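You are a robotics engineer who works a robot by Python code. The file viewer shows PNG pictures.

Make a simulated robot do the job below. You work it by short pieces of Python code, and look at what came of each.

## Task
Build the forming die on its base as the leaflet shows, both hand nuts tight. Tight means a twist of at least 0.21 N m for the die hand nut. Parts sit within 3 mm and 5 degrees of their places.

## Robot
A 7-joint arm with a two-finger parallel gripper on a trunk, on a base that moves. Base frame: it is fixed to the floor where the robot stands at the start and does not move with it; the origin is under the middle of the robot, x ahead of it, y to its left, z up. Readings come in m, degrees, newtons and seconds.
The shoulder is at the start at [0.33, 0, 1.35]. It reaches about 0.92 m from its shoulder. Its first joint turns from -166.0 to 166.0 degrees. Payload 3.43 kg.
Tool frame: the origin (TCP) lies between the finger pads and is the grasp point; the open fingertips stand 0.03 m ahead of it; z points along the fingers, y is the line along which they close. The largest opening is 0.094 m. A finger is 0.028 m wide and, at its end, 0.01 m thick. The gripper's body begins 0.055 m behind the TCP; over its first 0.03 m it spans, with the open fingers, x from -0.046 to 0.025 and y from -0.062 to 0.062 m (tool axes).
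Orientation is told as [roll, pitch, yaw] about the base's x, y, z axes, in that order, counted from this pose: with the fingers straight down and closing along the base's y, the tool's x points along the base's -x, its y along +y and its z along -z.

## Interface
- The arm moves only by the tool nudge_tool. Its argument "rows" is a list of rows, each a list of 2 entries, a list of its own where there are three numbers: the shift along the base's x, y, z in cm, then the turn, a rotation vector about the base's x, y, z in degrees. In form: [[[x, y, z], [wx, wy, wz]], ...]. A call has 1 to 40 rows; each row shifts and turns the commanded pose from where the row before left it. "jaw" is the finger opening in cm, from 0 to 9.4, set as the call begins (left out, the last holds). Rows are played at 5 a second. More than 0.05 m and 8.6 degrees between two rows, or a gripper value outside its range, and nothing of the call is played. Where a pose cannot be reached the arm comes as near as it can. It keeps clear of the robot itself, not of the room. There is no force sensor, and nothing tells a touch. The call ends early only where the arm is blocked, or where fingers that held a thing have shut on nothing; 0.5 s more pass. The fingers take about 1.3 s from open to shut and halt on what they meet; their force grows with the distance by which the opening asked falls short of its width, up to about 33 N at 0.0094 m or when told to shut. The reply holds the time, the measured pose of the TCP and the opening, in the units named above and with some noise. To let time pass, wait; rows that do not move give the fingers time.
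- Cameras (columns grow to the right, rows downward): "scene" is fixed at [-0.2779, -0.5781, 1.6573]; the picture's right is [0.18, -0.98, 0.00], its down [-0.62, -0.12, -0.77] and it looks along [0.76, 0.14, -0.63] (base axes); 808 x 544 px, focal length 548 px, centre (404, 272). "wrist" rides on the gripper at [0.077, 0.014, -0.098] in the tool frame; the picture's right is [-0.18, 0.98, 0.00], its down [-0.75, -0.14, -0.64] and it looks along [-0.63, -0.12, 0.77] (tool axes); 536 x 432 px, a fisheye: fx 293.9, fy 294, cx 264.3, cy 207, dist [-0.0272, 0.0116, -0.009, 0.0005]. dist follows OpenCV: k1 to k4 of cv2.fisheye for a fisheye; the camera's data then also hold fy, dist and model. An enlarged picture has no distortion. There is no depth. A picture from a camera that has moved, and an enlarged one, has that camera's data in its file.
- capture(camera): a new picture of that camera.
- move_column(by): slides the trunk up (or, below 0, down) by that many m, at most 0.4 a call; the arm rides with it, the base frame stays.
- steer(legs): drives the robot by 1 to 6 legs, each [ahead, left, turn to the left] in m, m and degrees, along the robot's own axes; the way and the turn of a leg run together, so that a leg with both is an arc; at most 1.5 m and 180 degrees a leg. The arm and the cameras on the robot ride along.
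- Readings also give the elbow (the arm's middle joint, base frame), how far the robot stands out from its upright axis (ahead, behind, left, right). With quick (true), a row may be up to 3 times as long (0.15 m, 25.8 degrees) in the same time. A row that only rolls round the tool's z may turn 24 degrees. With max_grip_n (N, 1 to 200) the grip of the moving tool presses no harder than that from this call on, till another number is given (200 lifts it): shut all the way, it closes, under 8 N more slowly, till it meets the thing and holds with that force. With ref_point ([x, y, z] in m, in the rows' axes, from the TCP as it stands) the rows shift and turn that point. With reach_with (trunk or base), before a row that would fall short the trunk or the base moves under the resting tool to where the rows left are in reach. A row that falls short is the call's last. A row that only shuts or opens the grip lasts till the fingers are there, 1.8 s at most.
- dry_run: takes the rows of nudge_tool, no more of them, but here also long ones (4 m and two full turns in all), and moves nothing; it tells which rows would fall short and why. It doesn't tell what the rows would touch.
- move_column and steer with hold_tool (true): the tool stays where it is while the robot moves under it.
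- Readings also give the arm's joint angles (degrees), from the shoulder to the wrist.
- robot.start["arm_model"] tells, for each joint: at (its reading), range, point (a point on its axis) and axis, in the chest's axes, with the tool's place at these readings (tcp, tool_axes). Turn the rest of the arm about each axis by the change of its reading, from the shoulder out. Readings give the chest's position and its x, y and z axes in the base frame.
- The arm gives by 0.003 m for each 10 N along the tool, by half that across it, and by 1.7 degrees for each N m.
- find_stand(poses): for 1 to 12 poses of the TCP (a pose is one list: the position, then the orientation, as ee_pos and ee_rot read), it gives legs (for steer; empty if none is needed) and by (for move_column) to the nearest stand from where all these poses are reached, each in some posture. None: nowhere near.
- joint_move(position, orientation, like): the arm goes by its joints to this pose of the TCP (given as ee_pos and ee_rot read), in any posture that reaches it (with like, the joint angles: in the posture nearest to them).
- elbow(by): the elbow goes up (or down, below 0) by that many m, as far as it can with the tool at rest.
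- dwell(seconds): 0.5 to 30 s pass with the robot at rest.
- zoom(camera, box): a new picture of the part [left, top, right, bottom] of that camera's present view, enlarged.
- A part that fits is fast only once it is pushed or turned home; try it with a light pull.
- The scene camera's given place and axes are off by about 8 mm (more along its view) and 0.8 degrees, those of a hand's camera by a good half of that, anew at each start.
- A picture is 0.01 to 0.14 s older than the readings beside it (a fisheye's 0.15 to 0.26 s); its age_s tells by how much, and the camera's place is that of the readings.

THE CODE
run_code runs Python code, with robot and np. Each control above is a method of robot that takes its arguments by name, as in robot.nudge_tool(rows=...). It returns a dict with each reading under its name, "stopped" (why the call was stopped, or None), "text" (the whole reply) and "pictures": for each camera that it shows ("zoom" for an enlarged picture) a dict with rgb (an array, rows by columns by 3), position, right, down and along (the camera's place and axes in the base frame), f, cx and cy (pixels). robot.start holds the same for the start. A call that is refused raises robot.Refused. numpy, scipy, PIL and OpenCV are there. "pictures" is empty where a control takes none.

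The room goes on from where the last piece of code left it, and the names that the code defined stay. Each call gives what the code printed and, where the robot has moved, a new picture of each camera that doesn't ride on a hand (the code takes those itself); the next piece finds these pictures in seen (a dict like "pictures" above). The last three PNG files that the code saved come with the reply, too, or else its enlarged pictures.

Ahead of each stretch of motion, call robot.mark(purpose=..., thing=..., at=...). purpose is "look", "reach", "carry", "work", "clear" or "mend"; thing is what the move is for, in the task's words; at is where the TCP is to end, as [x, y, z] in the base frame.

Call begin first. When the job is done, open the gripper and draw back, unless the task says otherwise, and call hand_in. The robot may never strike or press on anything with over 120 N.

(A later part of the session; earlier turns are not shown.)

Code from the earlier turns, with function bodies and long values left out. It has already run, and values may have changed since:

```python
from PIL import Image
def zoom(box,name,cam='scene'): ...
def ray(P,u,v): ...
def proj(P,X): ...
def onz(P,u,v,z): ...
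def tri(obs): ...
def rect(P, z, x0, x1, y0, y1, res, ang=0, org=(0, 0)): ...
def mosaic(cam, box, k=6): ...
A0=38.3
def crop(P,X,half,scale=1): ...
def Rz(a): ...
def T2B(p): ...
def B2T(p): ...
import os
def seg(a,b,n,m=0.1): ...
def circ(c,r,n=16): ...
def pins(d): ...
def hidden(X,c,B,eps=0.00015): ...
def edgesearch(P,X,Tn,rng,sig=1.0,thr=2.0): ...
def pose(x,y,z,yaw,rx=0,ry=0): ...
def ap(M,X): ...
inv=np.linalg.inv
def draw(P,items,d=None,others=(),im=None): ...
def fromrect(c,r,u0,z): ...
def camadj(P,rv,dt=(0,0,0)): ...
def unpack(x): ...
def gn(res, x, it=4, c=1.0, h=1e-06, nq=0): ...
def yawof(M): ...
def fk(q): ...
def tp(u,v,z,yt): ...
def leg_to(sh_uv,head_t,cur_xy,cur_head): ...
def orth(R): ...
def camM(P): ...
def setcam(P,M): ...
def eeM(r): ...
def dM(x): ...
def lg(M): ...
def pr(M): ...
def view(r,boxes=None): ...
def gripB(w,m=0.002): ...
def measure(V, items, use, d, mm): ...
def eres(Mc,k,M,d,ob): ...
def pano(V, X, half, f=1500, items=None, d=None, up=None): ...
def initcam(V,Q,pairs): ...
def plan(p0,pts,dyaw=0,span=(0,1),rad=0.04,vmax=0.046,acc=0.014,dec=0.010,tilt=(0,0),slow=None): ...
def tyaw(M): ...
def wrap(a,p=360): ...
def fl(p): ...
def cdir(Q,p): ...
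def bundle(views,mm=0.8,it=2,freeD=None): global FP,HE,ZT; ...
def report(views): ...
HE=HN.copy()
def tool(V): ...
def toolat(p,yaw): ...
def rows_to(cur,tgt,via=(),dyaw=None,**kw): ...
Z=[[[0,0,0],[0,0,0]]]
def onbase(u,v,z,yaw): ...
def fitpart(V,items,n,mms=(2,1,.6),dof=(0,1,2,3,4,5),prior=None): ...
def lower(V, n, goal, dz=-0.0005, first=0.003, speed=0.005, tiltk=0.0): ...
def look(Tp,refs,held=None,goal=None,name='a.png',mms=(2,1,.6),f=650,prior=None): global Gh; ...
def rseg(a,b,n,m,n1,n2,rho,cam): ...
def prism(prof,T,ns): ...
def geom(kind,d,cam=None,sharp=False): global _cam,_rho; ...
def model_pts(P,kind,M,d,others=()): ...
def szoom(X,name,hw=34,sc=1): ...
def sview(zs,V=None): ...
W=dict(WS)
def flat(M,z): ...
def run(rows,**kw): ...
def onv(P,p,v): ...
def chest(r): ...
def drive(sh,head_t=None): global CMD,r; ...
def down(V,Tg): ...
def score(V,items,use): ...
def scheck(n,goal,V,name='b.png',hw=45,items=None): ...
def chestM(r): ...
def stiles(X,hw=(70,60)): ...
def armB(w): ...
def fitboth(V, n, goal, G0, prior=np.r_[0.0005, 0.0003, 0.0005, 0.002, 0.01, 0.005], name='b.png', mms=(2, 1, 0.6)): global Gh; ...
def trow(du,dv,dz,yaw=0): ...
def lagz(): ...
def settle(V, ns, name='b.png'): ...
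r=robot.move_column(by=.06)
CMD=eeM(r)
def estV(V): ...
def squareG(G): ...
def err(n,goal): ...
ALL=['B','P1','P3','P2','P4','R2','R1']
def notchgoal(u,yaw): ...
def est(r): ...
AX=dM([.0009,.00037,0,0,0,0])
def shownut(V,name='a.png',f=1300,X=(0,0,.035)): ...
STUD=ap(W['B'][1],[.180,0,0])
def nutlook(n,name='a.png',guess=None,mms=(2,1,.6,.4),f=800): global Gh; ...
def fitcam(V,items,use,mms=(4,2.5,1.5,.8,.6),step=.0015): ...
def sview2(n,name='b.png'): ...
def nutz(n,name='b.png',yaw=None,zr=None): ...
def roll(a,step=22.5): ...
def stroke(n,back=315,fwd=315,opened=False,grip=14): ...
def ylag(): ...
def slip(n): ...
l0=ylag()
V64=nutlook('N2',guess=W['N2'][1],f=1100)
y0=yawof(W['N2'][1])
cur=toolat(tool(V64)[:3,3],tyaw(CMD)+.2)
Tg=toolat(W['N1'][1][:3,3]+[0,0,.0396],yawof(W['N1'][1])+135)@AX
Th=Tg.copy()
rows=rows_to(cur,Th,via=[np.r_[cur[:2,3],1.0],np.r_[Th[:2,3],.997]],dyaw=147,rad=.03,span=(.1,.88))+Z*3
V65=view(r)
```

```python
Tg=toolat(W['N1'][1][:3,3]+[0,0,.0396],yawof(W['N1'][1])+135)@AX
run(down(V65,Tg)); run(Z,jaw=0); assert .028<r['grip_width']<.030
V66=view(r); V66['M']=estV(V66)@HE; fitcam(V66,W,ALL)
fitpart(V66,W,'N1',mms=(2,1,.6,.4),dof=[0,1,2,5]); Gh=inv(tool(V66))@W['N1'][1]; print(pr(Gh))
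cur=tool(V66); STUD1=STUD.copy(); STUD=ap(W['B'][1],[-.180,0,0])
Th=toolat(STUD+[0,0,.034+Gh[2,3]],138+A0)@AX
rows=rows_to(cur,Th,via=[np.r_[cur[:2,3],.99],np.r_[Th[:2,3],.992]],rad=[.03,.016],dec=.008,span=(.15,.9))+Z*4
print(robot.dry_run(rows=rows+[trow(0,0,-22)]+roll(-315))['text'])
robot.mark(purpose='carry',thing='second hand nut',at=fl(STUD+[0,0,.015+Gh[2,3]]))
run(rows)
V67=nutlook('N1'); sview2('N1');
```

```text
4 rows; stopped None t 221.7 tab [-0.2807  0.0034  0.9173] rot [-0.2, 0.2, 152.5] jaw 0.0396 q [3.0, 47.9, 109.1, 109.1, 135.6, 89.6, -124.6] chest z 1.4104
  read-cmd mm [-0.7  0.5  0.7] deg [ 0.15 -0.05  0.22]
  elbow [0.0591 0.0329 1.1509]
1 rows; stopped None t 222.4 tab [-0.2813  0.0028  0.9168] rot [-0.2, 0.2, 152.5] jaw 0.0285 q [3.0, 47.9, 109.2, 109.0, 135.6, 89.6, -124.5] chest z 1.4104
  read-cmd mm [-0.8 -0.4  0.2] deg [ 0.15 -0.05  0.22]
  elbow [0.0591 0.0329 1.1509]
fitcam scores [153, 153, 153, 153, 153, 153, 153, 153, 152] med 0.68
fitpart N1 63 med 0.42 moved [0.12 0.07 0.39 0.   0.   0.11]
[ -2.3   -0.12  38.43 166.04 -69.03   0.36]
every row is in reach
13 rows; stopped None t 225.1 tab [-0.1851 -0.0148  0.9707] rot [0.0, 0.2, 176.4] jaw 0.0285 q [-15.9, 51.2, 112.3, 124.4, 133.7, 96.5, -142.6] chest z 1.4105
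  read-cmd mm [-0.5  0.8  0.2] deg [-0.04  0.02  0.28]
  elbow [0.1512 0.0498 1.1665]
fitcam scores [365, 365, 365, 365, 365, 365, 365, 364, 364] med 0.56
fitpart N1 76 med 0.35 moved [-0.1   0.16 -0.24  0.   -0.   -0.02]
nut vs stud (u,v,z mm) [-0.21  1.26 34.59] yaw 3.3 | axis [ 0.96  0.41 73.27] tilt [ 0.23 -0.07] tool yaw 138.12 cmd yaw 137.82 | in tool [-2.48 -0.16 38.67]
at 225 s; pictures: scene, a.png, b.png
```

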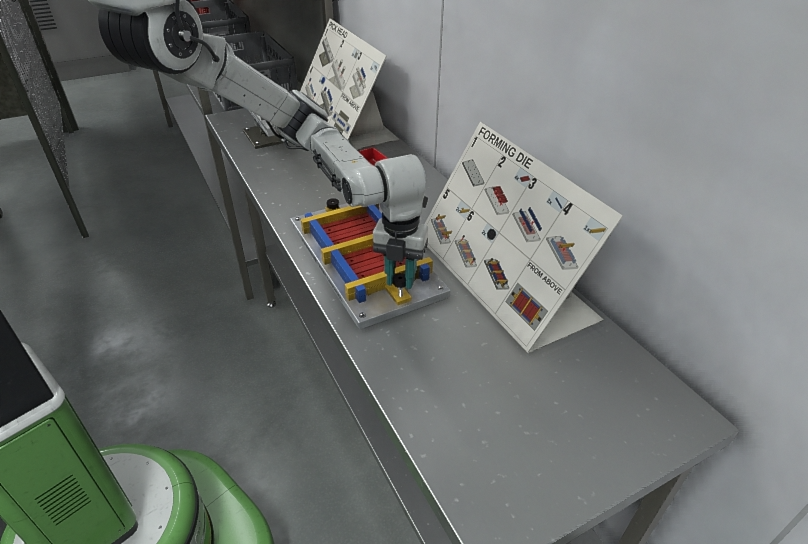

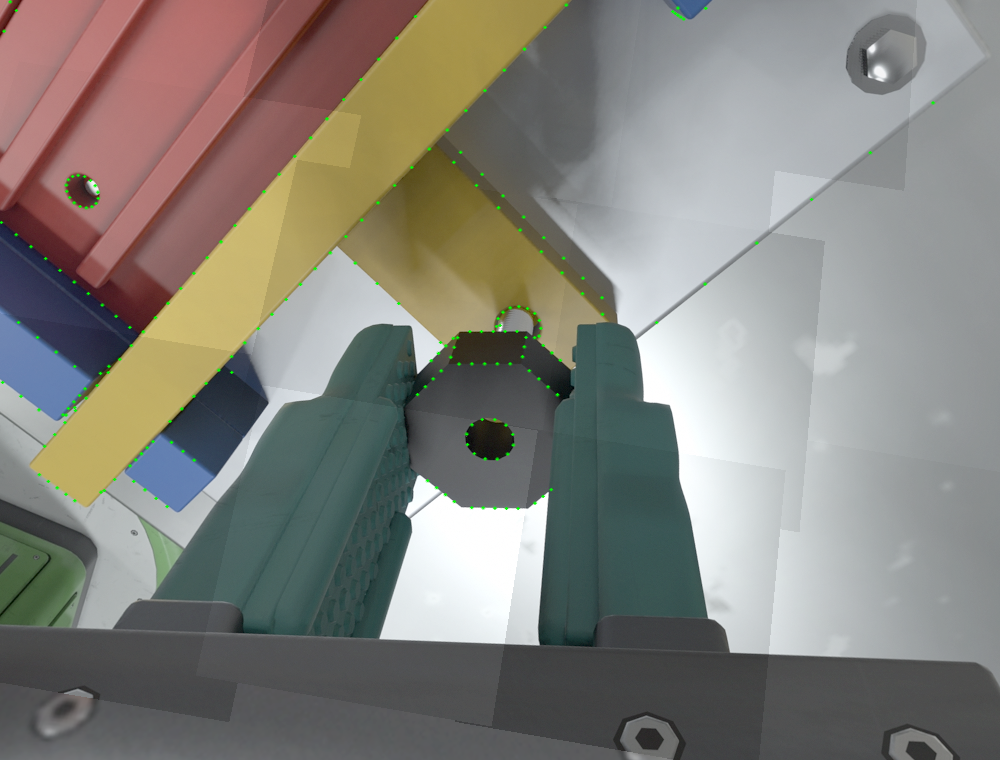

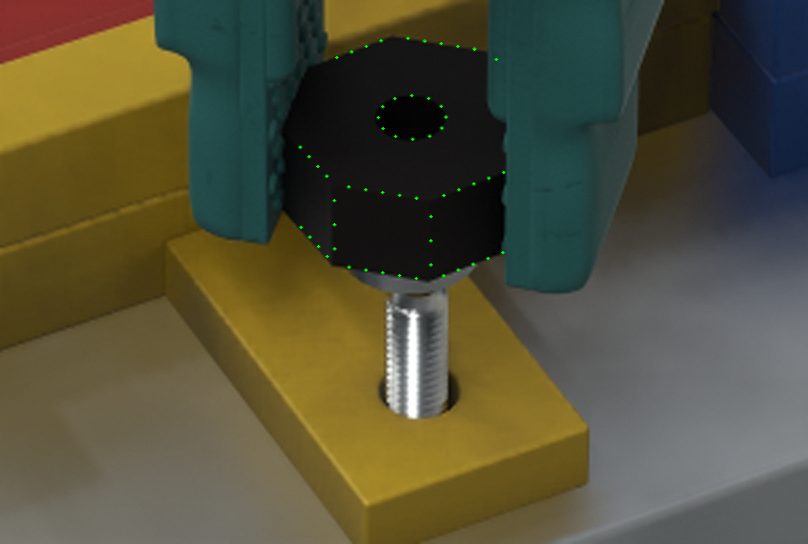

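```python
run([trow(.2,-1.25,-1.5),trow(0,0,-3),trow(0,0,-3),trow(0,0,-3)])
assert lagz()<2.5
run([trow(0,0,-4.5),trow(0,0,-4.5),trow(0,0,-2.8)]+Z*2); nutz('N1')
V68=nutlook('N1')
```

```text
4 rows; stopped None t 226.4 tab [-0.1848 -0.0157  0.9599] rot [0.0, 0.3, 176.4] jaw 0.0285 q [-15.9, 50.8, 113.3, 122.9, 134.7, 95.3, -142.1] chest z 1.4106
  read-cmd mm [-0.6  1.1 -0.1] deg [-0.05 -0.08  0.28]
  elbow [0.1493 0.0536 1.1629]
5 rows; stopped None t 227.5 tab [-0.184  -0.0166  0.9521] rot [0.0, 0.1, 176.5] jaw 0.0285 q [-16.2, 50.3, 114.1, 121.7, 135.3, 94.0, -141.3] chest z 1.4107
  read-cmd mm [0.6 0.9 3.9] deg [-0.04  0.12  0.38]
  elbow [0.149  0.0557 1.1611]
scene: nut z 14.84 yaw-tool -1.0 pts 52 | cmd z 51.2 read z 55.1 yaw lag 0.38
fitcam scores [332, 332, 332, 332, 332, 332, 332, 332, 332] med 0.52
fitpart N1 76 med 0.37 moved [ 0.02 -0.02  0.05 -0.   -0.    0.03]
nut vs stud (u,v,z mm) [ 0.21  0.   14.72] yaw 3.3 | axis [ 1.39 -0.86 53.35] tilt [ 0.17 -0.02] tool yaw 138.12 cmd yaw 137.82 | in tool [-2.45 -0.16 38.62]
at 228 s; pictures: scene, b.png, a.png
```

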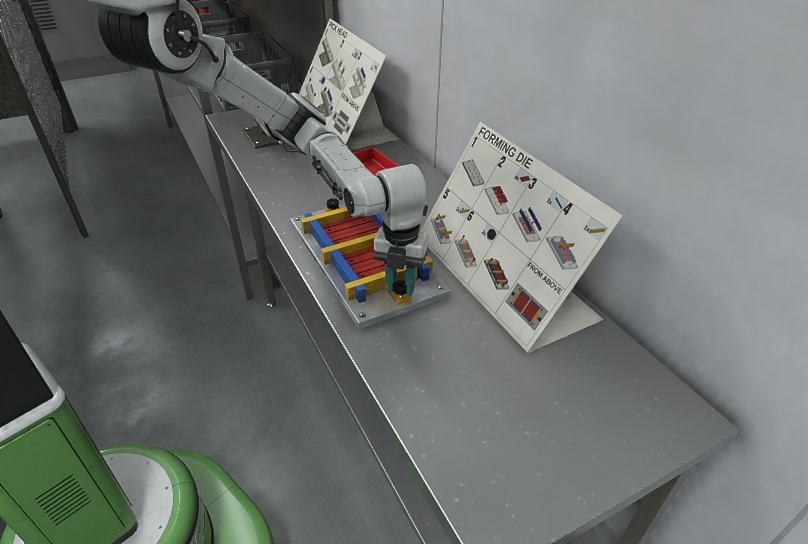

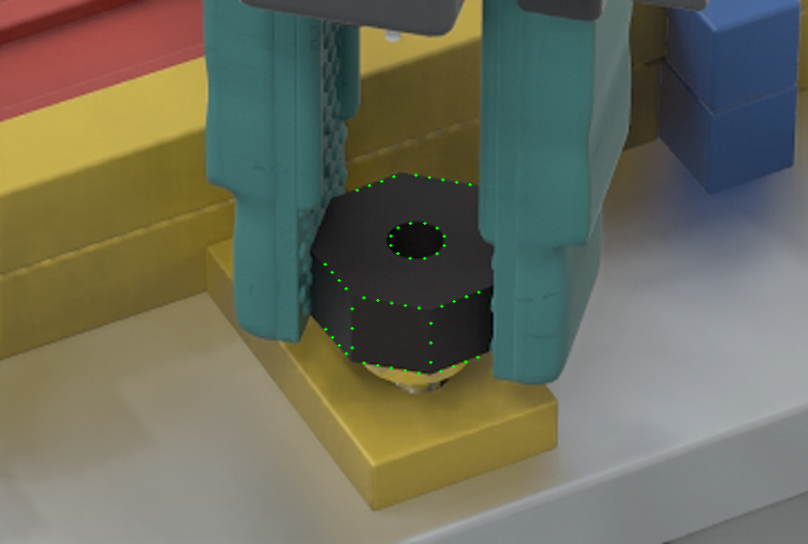

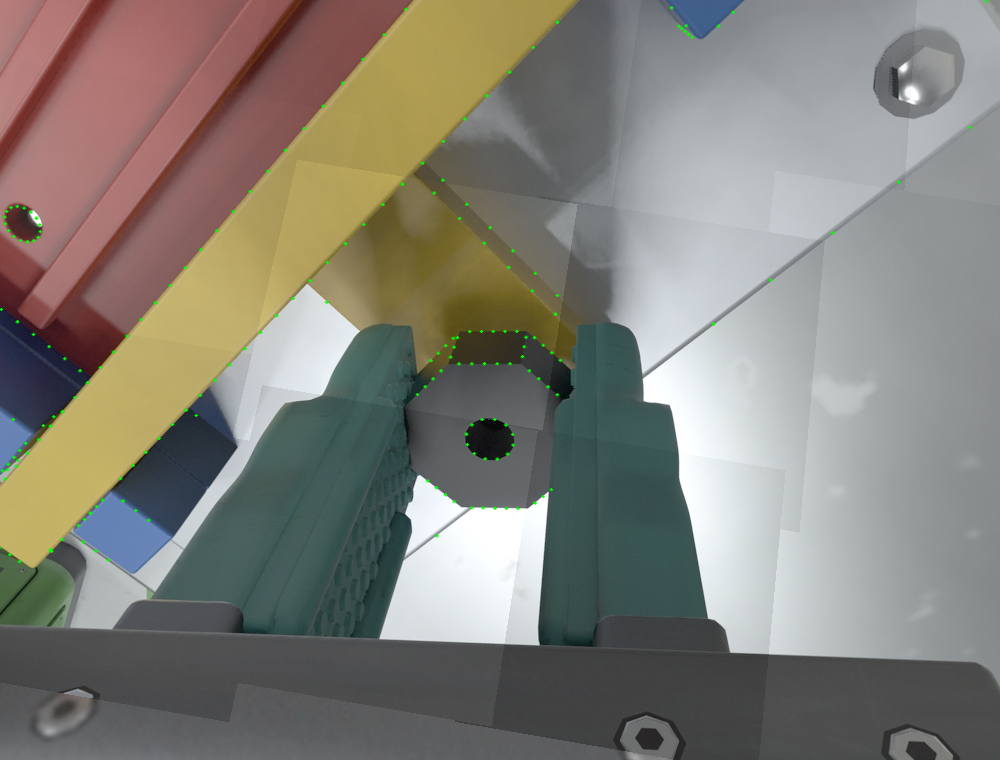

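```python
o=np.array([1.18,-.86,0]); rows=[]
for i in range(14):
    o2=Rz(-22.5)@o; rows.append(trow(*(o2-o)[:2],0,-22.5)); o=o2
rows.append(trow(0,0,2.3))
robot.mark(purpose='work',thing='second hand nut',at=fl(STUD+[0,0,.05]))
try: run(rows)
except robot.Refused as ex:
    print(ex); run(rows,quick=True)
z=nutz('N1'); assert z<14.2
run(Z*3+[trow(-o[0],-o[1],0)]+Z*2,jaw=3.9)
V69=nutlook('N1',guess=W['N1'][1]); nutz('N1');
```

```text
15 rows; stopped None t 230.7 tab [-0.1836 -0.0156  0.9498] rot [-0.1, 0.3, -138.5] jaw 0.0285 q [5.3, 87.6, 137.2, 123.3, 122.6, 53.9, 145.7] chest z 1.4105
  read-cmd mm [ 0.8  1.  -0.7] deg [ 0.09 -0.02  0.38]
  elbow [ 0.0812 -0.0644  1.3672]
scene: nut z 13.78 yaw-tool -1.3 pts 42 | cmd z 53.5 read z 52.8 yaw lag 0.38
6 rows; stopped None t 232.5 tab [-0.1857 -0.0163  0.9498] rot [-0.1, 0.2, -138.5] jaw 0.0388 q [5.6, 87.6, 137.0, 123.1, 122.3, 54.0, 145.7] chest z 1.4107
  read-cmd mm [ 0.6  0.2 -0.7] deg [0.03 0.05 0.38]
  elbow [ 0.0773 -0.0635  1.3676]
fitcam scores [353, 353, 353, 353, 353, 353, 353, 353, 353] med 0.43
fitpart N1 118 med 0.17 moved [-0.28 -0.29  0.22  0.    0.    1.31]
nut vs stud (u,v,z mm) [ 0.27  0.3  14.  ] yaw -176.8 | axis [-0.32  0.09 53.15] tilt [0.07 0.14] tool yaw -176.78 cmd yaw -177.18 | in tool [-0.36 -0.46 39.15]
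scene: nut z 13.76 yaw-tool -1.2 pts 58 | cmd z 53.5 read z 52.8 yaw lag 0.38
at 233 s; pictures: scene, a.png, b.png
```

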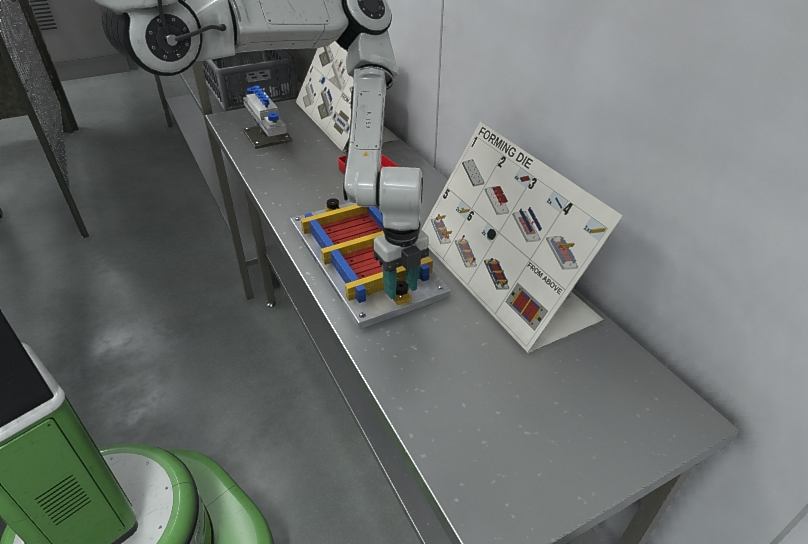

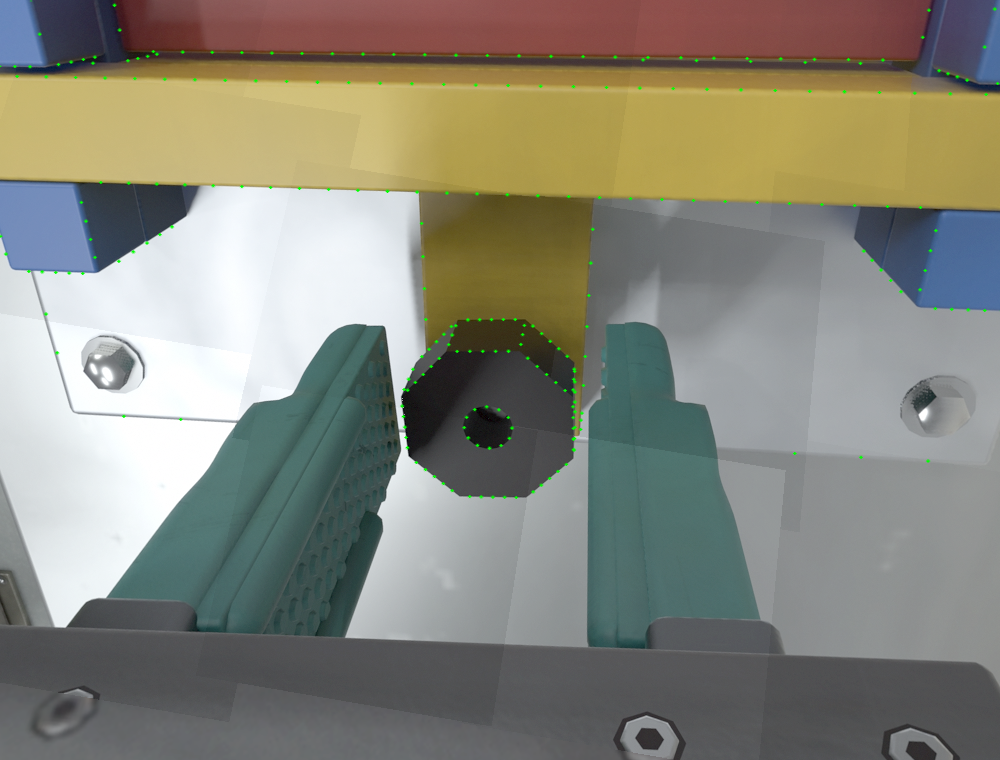

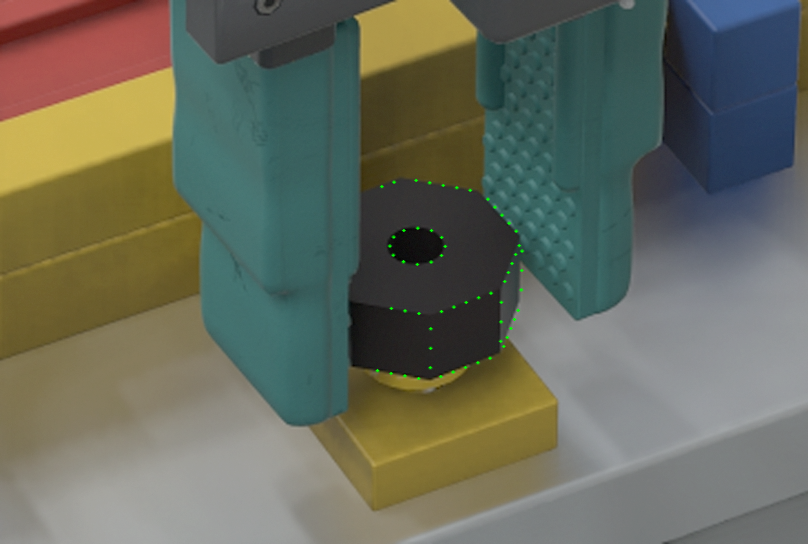

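```python
z0=13.77
for i in range(3):
    z=stroke('N1',opened=(i==0))
    assert r['grip_width']<.0297 and abs(z0-z-1.09)<.2 and abs(slip('N1')+1.2)<2
    z0=z
```

```text
14 rows; stopped None t 235.8 tab [-0.1851 -0.0164  0.9502] rot [0.1, -0.2, 176.7] jaw 0.0388 q [-18.3, 44.7, 111.8, 121.2, 138.7, 98.1, -137.3] chest z 1.4102
  read-cmd mm [ 1.1  0.5 -0.3] deg [-0.12  0.43  0.58]
  elbow [0.1438 0.0782 1.1357]
1 rows; stopped None t 237.1 tab [-0.1854 -0.015   0.9516] rot [0.1, -0.3, 176.2] jaw 0.0293 q [-18.2, 44.8, 111.8, 121.3, 138.6, 98.2, -137.0] chest z 1.4102
  read-cmd mm [-0.   1.4  1.1] deg [-0.11  0.53  0.08]
  elbow [0.1429 0.0821 1.1348]
15 rows; stopped None t 240.6 tab [-0.1855 -0.0156  0.9506] rot [0.1, 0.0, -138.8] jaw 0.0292 q [5.4, 87.0, 136.9, 123.0, 123.0, 54.5, 146.0] chest z 1.4105
  read-cmd mm [0.3 0.9 1.2] deg [-0.25  0.07  0.08]
  elbow [ 0.082  -0.0641  1.3642]
scene: nut z 12.68 yaw-tool -0.9 pts 43 | cmd z 52.4 read z 53.6 yaw lag 0.08
1 rows; stopped None t 241.3 tab [-0.1855 -0.0158  0.9503] rot [0.1, 0.0, -138.8] jaw 0.0392 q [5.4, 87.0, 136.9, 123.0, 123.0, 54.4, 146.0] chest z 1.4105
  read-cmd mm [0.4 0.7 0.9] deg [-0.25  0.07  0.08]
  elbow [ 0.082  -0.0641  1.3642]
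14 rows; stopped None t 244.6 tab [-0.1861 -0.0144  0.9505] rot [0.2, 0.1, 176.4] jaw 0.0392 q [-17.5, 46.3, 112.7, 121.2, 138.0, 96.8, -138.4] chest z 1.4097
  read-cmd mm [-0.9  1.5  1.1] deg [-0.24  0.14  0.28]
  elbow [0.1487 0.0728 1.1453]
1 rows; stopped None t 245.7 tab [-0.1856 -0.0144  0.9508] rot [0.1, 0.1, 176.4] jaw 0.0291 q [-17.6, 46.3, 112.7, 121.2, 137.9, 96.9, -138.4] chest z 1.4097
  read-cmd mm [-0.5  1.8  1.4] deg [-0.14  0.13  0.28]
  elbow [0.1487 0.0728 1.1453]
15 rows; stopped None t 249.1 tab [-0.1856 -0.016   0.948 ] rot [0.0, 0.0, -138.7] jaw 0.029 q [6.6, 88.3, 138.3, 122.9, 122.7, 52.4, 144.8] chest z 1.4098
  read-cmd mm [ 0.5  0.5 -0.3] deg [-0.18  0.14  0.18]
  elbow [ 0.074  -0.0651  1.3731]
scene: nut z 11.58 yaw-tool -1.0 pts 42 | cmd z 51.3 read z 51.0 yaw lag 0.18
1 rows; stopped None t 250.1 tab [-0.1854 -0.0163  0.9477] rot [0.0, 0.0, -138.7] jaw 0.0391 q [6.6, 88.3, 138.3, 122.8, 122.7, 52.4, 144.8] chest z 1.4098
  read-cmd mm [ 0.8  0.4 -0.6] deg [-0.18  0.14  0.18]
  elbow [ 0.074  -0.0651  1.3731]
14 rows; stopped None t 253.5 tab [-0.1859 -0.0163  0.9483] rot [0.1, 0.0, 176.7] jaw 0.0391 q [-18.0, 44.9, 112.1, 120.9, 138.8, 97.8, -137.5] chest z 1.4101
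  read-cmd mm [0.4 0.1 0. ] deg [-0.13  0.23  0.58]
  elbow [0.1451 0.0816 1.1367]
1 rows; stopped None t 254.7 tab [-0.1861 -0.0151  0.9481] rot [0.1, 0.0, 176.7] jaw 0.0292 q [-18.1, 44.9, 112.2, 121.0, 138.8, 97.9, -137.5] chest z 1.4101
  read-cmd mm [-0.5  0.9 -0.2] deg [-0.13  0.23  0.58]
  elbow [0.1451 0.0816 1.1367]
15 rows; stopped None t 258.1 tab [-0.1859 -0.0146  0.9486] rot [-0.1, 0.3, -138.7] jaw 0.0291 q [5.7, 87.0, 137.2, 122.7, 122.8, 54.2, 145.8] chest z 1.409
  read-cmd mm [-0.6  1.4  1.4] deg [ 0.09 -0.02  0.18]
  elbow [ 0.0812 -0.0623  1.3607]
scene: nut z 10.49 yaw-tool -1.0 pts 40 | cmd z 50.2 read z 51.6 yaw lag 0.18
at 258 s; pictures: scene, b.png
```

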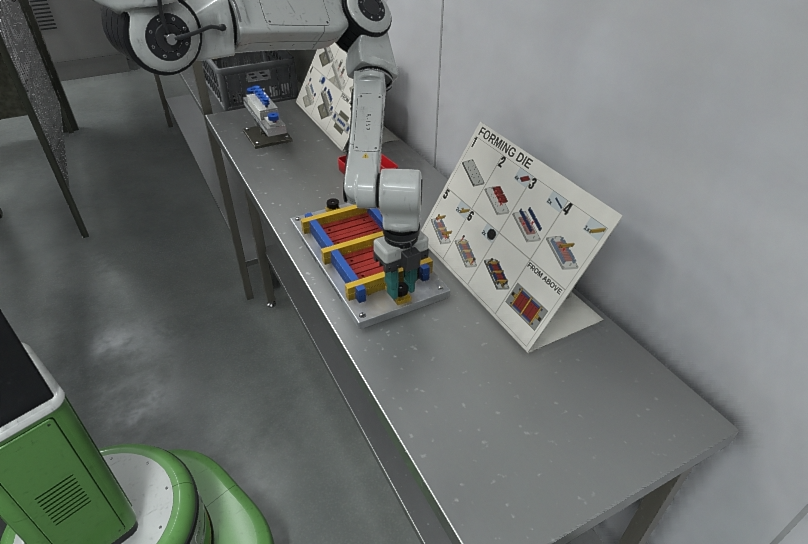

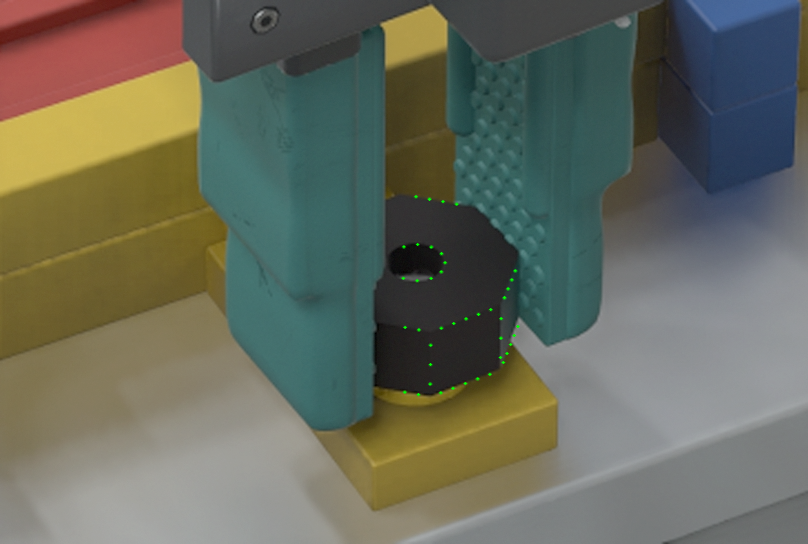

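```python
run(Z,jaw=3.9); run(roll(270)); run(Z,jaw=0,max_grip_n=200)
run([trow(0,0,-.08,-22.5)]*8); turned=180; print('lag',round(ylag(),2))
for a in(20,7,6,5,5):
    if ylag()>1.12 or r['grip_width']>.0293: break
    run([trow(0,0,0,-a/2)]*2+Z); turned+=a; print('turned',turned,'lag',round(ylag(),2))
Gh=inv(est(r))@pose(*(STUD+[0,0,.010]),tyaw(est(r))+1)
V70=nutlook('N1',f=1100)
```

```text
1 rows; stopped None t 259.0 tab [-0.1859 -0.0149  0.9494] rot [0.0, 0.2, -138.8] jaw 0.0392 q [5.8, 87.1, 137.2, 122.7, 122.7, 54.1, 145.9] chest z 1.4091
  read-cmd mm [-0.4  1.2  2.2] deg [-0.05 -0.01  0.08]
  elbow [ 0.0787 -0.0624  1.3619]
12 rows; stopped None t 261.9 tab [-0.1853 -0.0166  0.9476] rot [0.1, -0.2, 131.6] jaw 0.0392 q [-18.0, 45.1, 112.2, 120.7, 138.4, 97.4, -92.4] chest z 1.4086
  read-cmd mm [1.1 0.2 0.4] deg [0.22 0.39 0.48]
  elbow [0.1441 0.0766 1.1363]
1 rows; stopped None t 262.6 tab [-0.1852 -0.0167  0.9475] rot [0.1, -0.2, 131.6] jaw 0.0285 q [-18.0, 45.1, 112.2, 120.7, 138.4, 97.4, -92.5] chest z 1.4087
  read-cmd mm [1.2 0.2 0.3] deg [0.22 0.39 0.48]
  elbow [0.1441 0.0766 1.1363]
8 rows; stopped None t 264.6 tab [-0.1854 -0.0149  0.9476] rot [0.0, -0.1, -48.6] jaw 0.0285 q [2.7, 83.6, 134.5, 122.7, 123.7, 58.3, 58.5] chest z 1.4089
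  read-cmd mm [-0.1  1.5  1. ] deg [-0.21 -0.24  0.28]
  elbow [ 0.0966 -0.0547  1.3422]
lag 0.28
3 rows; stopped None t 265.4 tab [-0.1853 -0.015   0.9476] rot [0.1, -0.1, -68.2] jaw 0.0285 q [3.2, 84.3, 135.1, 122.7, 123.5, 57.3, 77.5] chest z 1.4087
  read-cmd mm [0.1 1.5 1. ] deg [-0.25 -0.25  0.68]
  elbow [ 0.092  -0.057   1.3492]
turned 200 lag 0.68
3 rows; stopped None t 266.0 tab [-0.1853 -0.0151  0.9476] rot [0.0, 0.1, -74.7] jaw 0.0285 q [1.9, 82.6, 133.5, 122.6, 123.4, 59.6, 85.6] chest z 1.4085
  read-cmd mm [0.1 1.4 1. ] deg [-0.11 -0.07  1.18]
  elbow [ 0.1023 -0.0556  1.3386]
turned 207 lag 1.18
fitcam scores [62, 52, 50, 47, 42, 41, 36, 35, 31] med 1.22
fitpart N1 69 med 0.27 moved [ 0.07 -0.17  1.09  0.    0.   -1.1 ]
nut vs stud (u,v,z mm) [2.   4.04 8.22] yaw -113.0 | axis [ 1.92  4.14 47.26] tilt [0.01 0.06] tool yaw -112.92 cmd yaw -114.18 | in tool [-1.   -0.24 39.04]
at 266 s; pictures: scene, a.png
```

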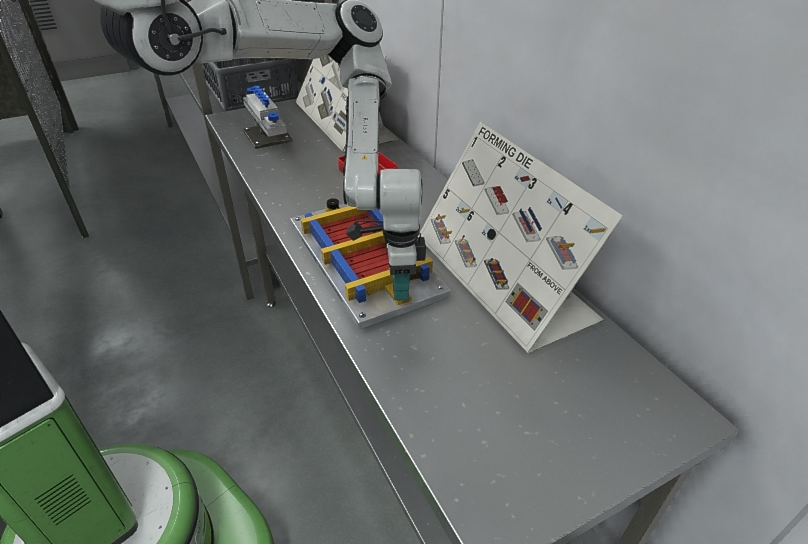

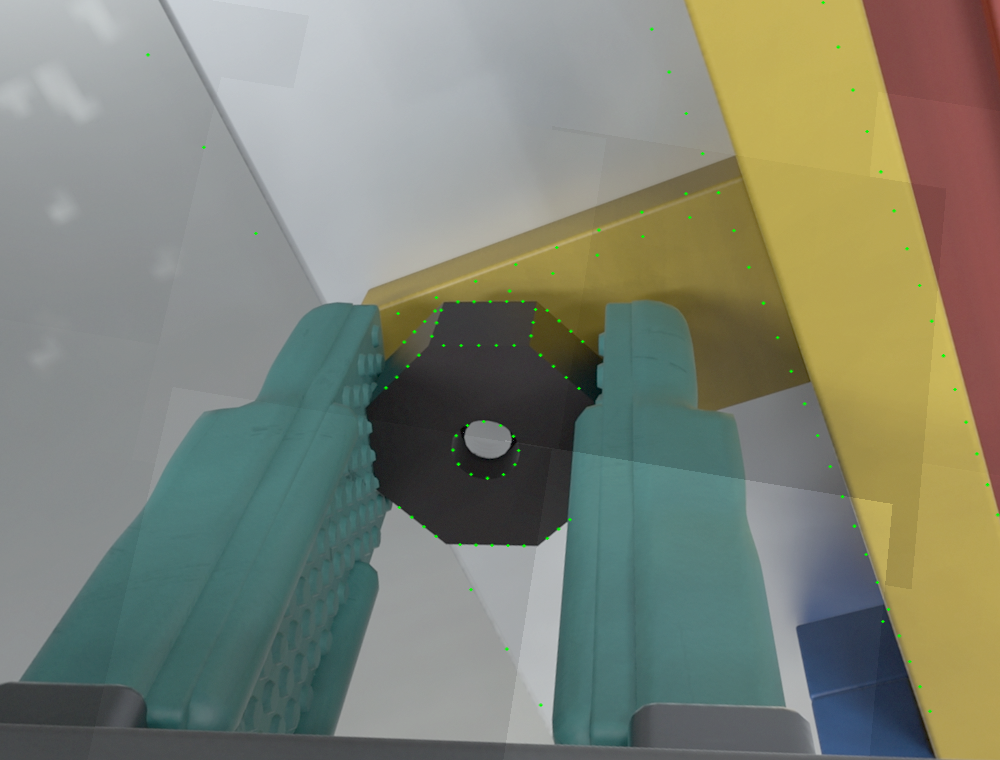

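```python
print(r['text'])
print(CMD)
print(ylag())
```

```text
t: 266.0
ee_pos: [0.5376, -0.4337, 0.9476]
ee_rot: [0.0, 0.1, -74.7]
grip_width: 0.0285
joint angles: [1.9, 82.6, 133.5, 122.6, 123.4, 59.6, 85.6]
elbow: [0.7884, -0.2872, 1.3386]
joints allow a turn about the tool's z of: [90.0, -310.0]
trunk travel left (down, up): [-0.605, 0.005]
robot x, y, heading: [0.2212, 0.114, -32.2]
stands out: [0.767, 0.45, 0.345, 0.348]
chest position: [0.5019, -0.0605, 1.4085]
chest axes: [[0.8458, -0.5334, -0.0002], [0.5334, 0.8458, -0.0001], [0.0002, 0.0, 1.0]]
[[-0.244   0.9698 -0.0017  0.5375]
 [ 0.9698  0.244   0.0035 -0.4351]
 [ 0.0038 -0.0008 -1.      0.9466]
 [ 0.      0.      0.      1.    ]]
1.1783311296937597
at 266 s; pictures: none, as the robot has not moved
```

```python
robot.mark(purpose='work',thing='second hand nut',at=fl(r['ee_pos']))
r=run([trow(0,0,0,-5)]+Z*1); print(ylag(), r['ee_rot'], r['grip_width'])
YN1=tyaw(eeM(r)); print(YN1)
```

```text
2 rows; stopped None t 266.6 tab [-0.1854 -0.0153  0.9476] rot [0.0, 0.2, -79.3] jaw 0.0285 q [2.6, 83.5, 134.2, 122.6, 123.2, 58.5, 89.6] chest z 1.4085
  read-cmd mm [0.2 1.2 1. ] deg [-0.01 -0.05  1.58]
  elbow [ 0.097  -0.0589  1.3413]
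1.5783311296937654 [0.0, 0.2, -79.3] 0.0285
-79.3
at 267 s; pictures: scene
```

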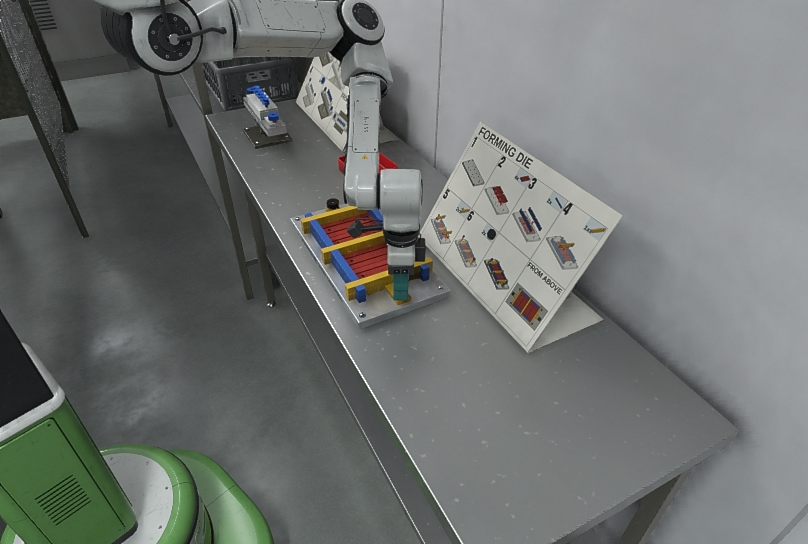

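```python
p0=CMD[:3,3].copy()
pe=T2B([-0.25,0.0,1.07])
rows=plan(p0,[p0+[0,0,0.075],pe],rad=0.035)
print(robot.dry_run(rows=rows)['text'])
if robot.dry_run(rows=rows)['text'].startswith('every row'):
    robot.mark(purpose='clear',thing='second hand nut',at=fl(pe))
    r=run(Z,jaw=4.2)
    r=run(rows)
    wv=robot.capture(camera='wrist')['pictures']['wrist']
    Image.fromarray(wv['rgb']).resize((1072,864),Image.LANCZOS).save('w.png')
    szoom(W['B'][1][:3,3],'a.png',95)
    z=robot.zoom(camera='scene',box=[470,245,590,335])['pictures']['zoom']; Image.fromarray(z['rgb']).save('b.png')
```

```text
every row is in reach
1 rows; stopped None t 267.8 tab [-0.1856 -0.0154  0.9472] rot [0.0, 0.1, -80.4] jaw 0.0418 q [2.8, 83.7, 134.4, 122.5, 123.1, 58.2, 90.6] chest z 1.4085
  read-cmd mm [0.1 1.  0.6] deg [-0.11 -0.06  0.48]
  elbow [ 0.0963 -0.0572  1.3438]
8 rows; stopped None t 269.9 tab [-0.2488  0.0006  1.0723] rot [0.1, 0.1, -80.5] jaw 0.0418 q [9.2, 95.4, 119.0, 130.5, 105.3, 64.6, 86.6] chest z 1.4085
  read-cmd mm [0.6 1.2 2.3] deg [-0.1  -0.16  0.38]
  elbow [ 0.0488 -0.071   1.4264]
at 270 s; pictures: scene, w.png, a.png, b.png
```

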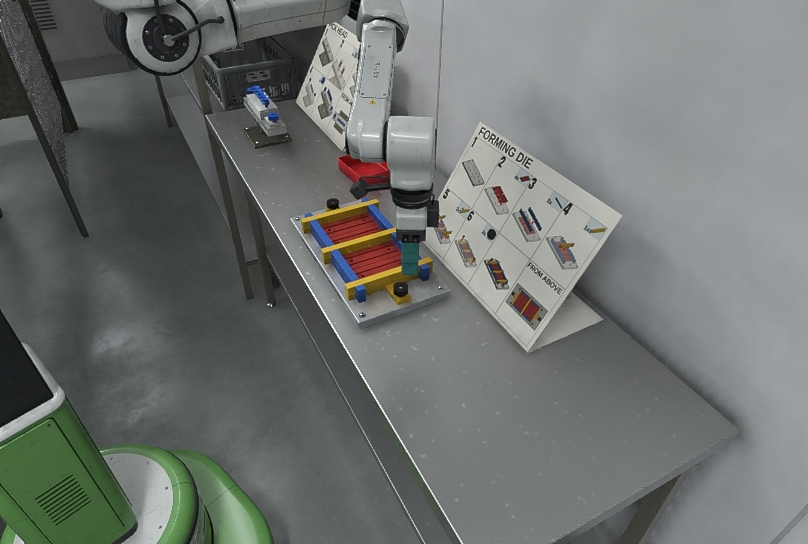

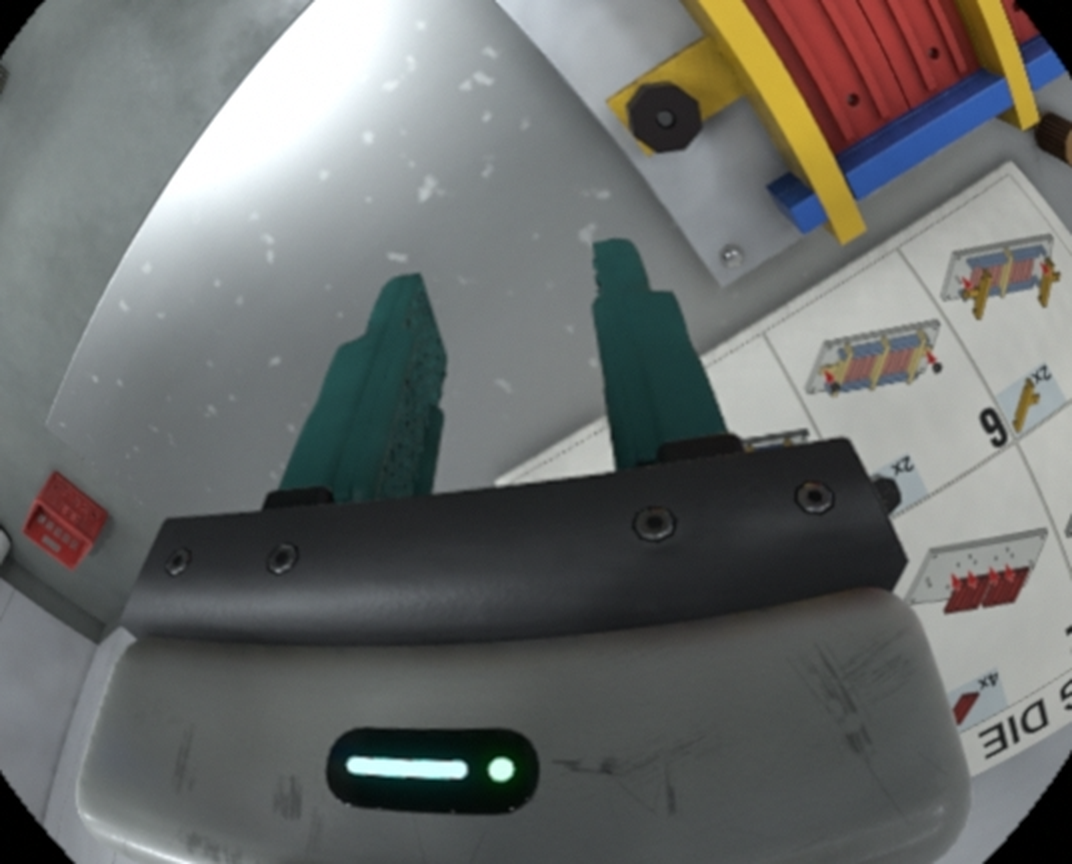

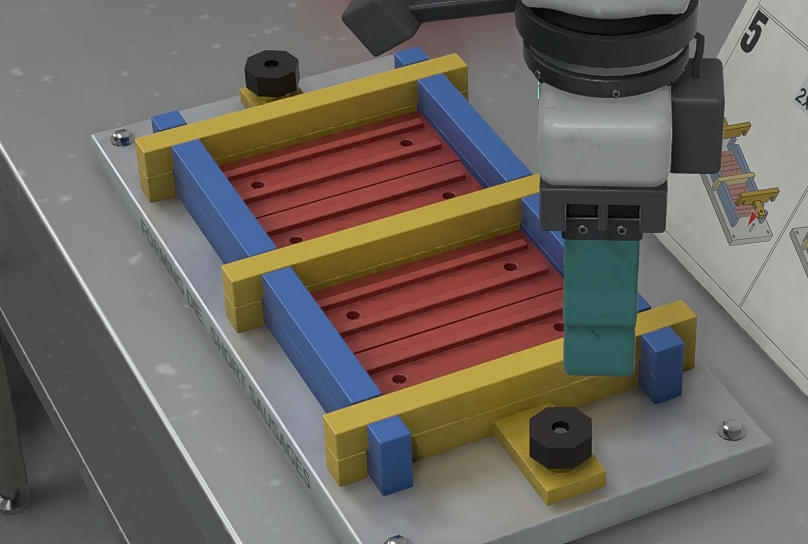

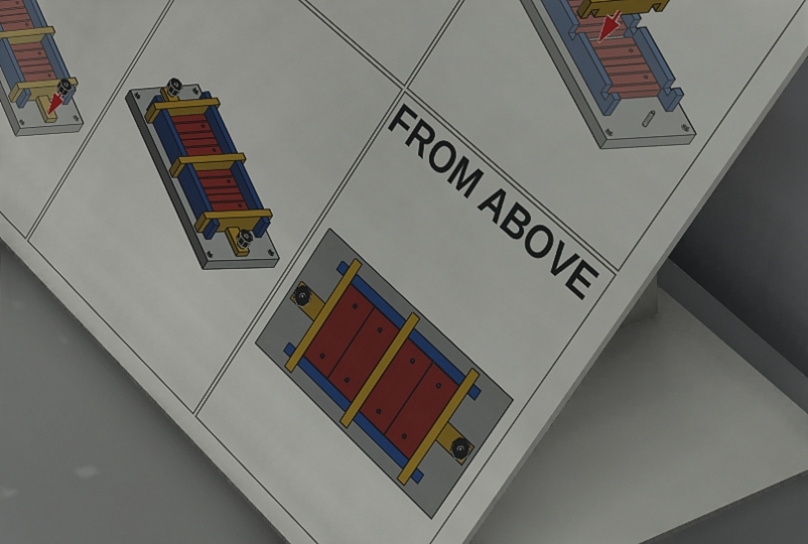

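```python
print(STUD,STUD1)
def P3(s):
    s=np.array(s,float); return s
a=szoom(T2B([-0.186,-0.016,0.917]),'a.png',22)
s1=np.array(STUD1,float); 
print(B2T(np.r_[s1[:2],0.917]))
X1=np.r_[s1[:2],0.917] if np.linalg.norm(s1[:2])>0.4 else T2B(np.r_[s1[:2],0.917])
b=szoom(X1,'b.png',22)
z=robot.zoom(camera='wrist',box=[280,10,390,100])['pictures']['zoom']; Image.fromarray(z['rgb']).save('c.png')
```

```text
[ 0.5384 -0.4356  0.897 ] [ 0.8205 -0.2119  0.897 ]
[ 0.1742 -0.0164  0.917 ]
at 270 s; pictures: a.png, b.png, c.png
```

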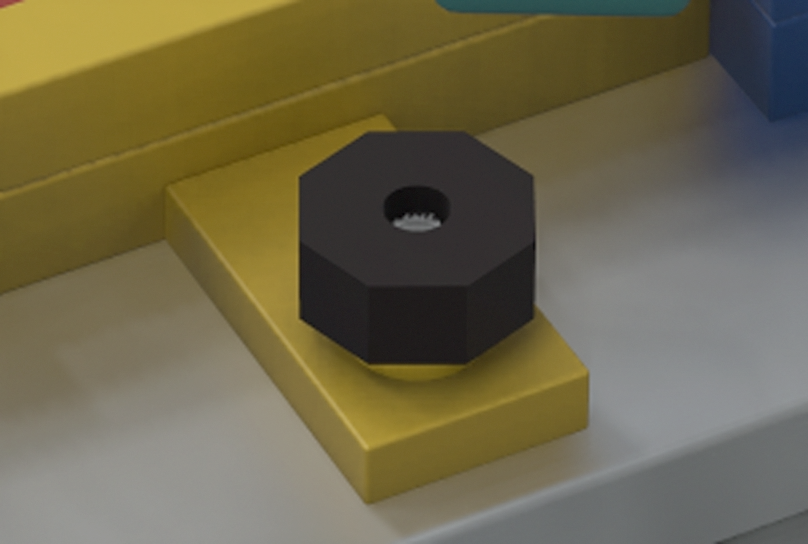

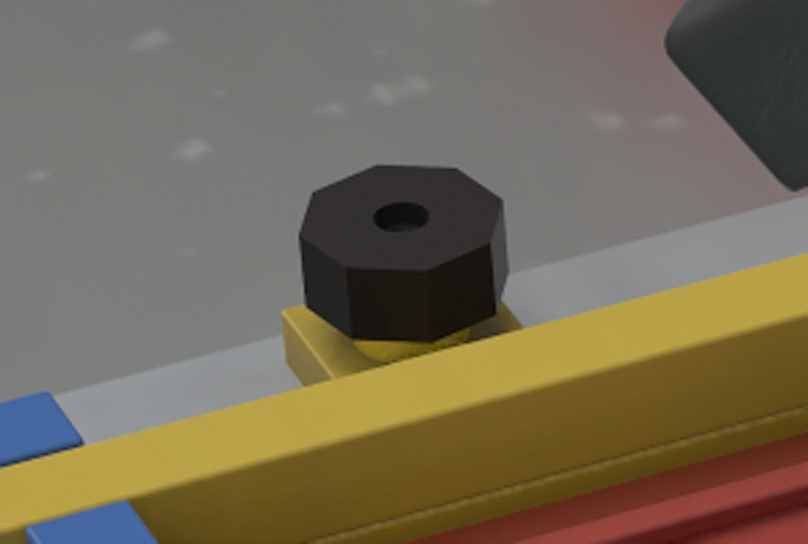

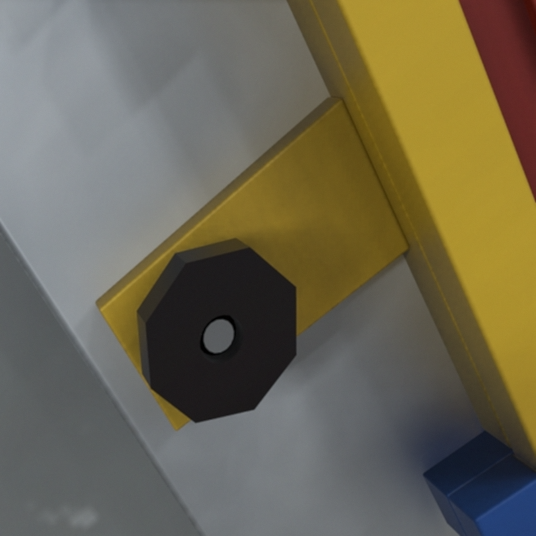

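```python
print('first nut z',(W['N2'][1][2,3]-STUD1[2])*1000)
nutz('N1','b.png',yaw=YN1,zr=np.arange(0.006,0.018,0.001))
print('angle vs. as tightened',wrap(yawof(W['N1'][1])-YN1,45))
```

```text
first nut z 9.733323274382034
scene: nut z 9.8 yaw-tool 0.6 pts 91 | cmd z 173.0 read z 175.3 yaw lag 0.38
angle vs. as tightened -0.6044290868206872
at 270 s; pictures: b.png
```

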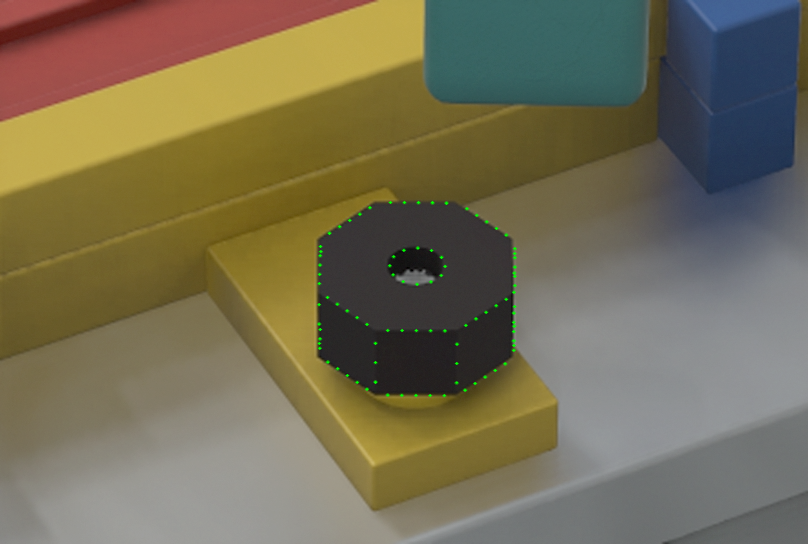

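Request:
hand_in()

```text
Handed in.
```

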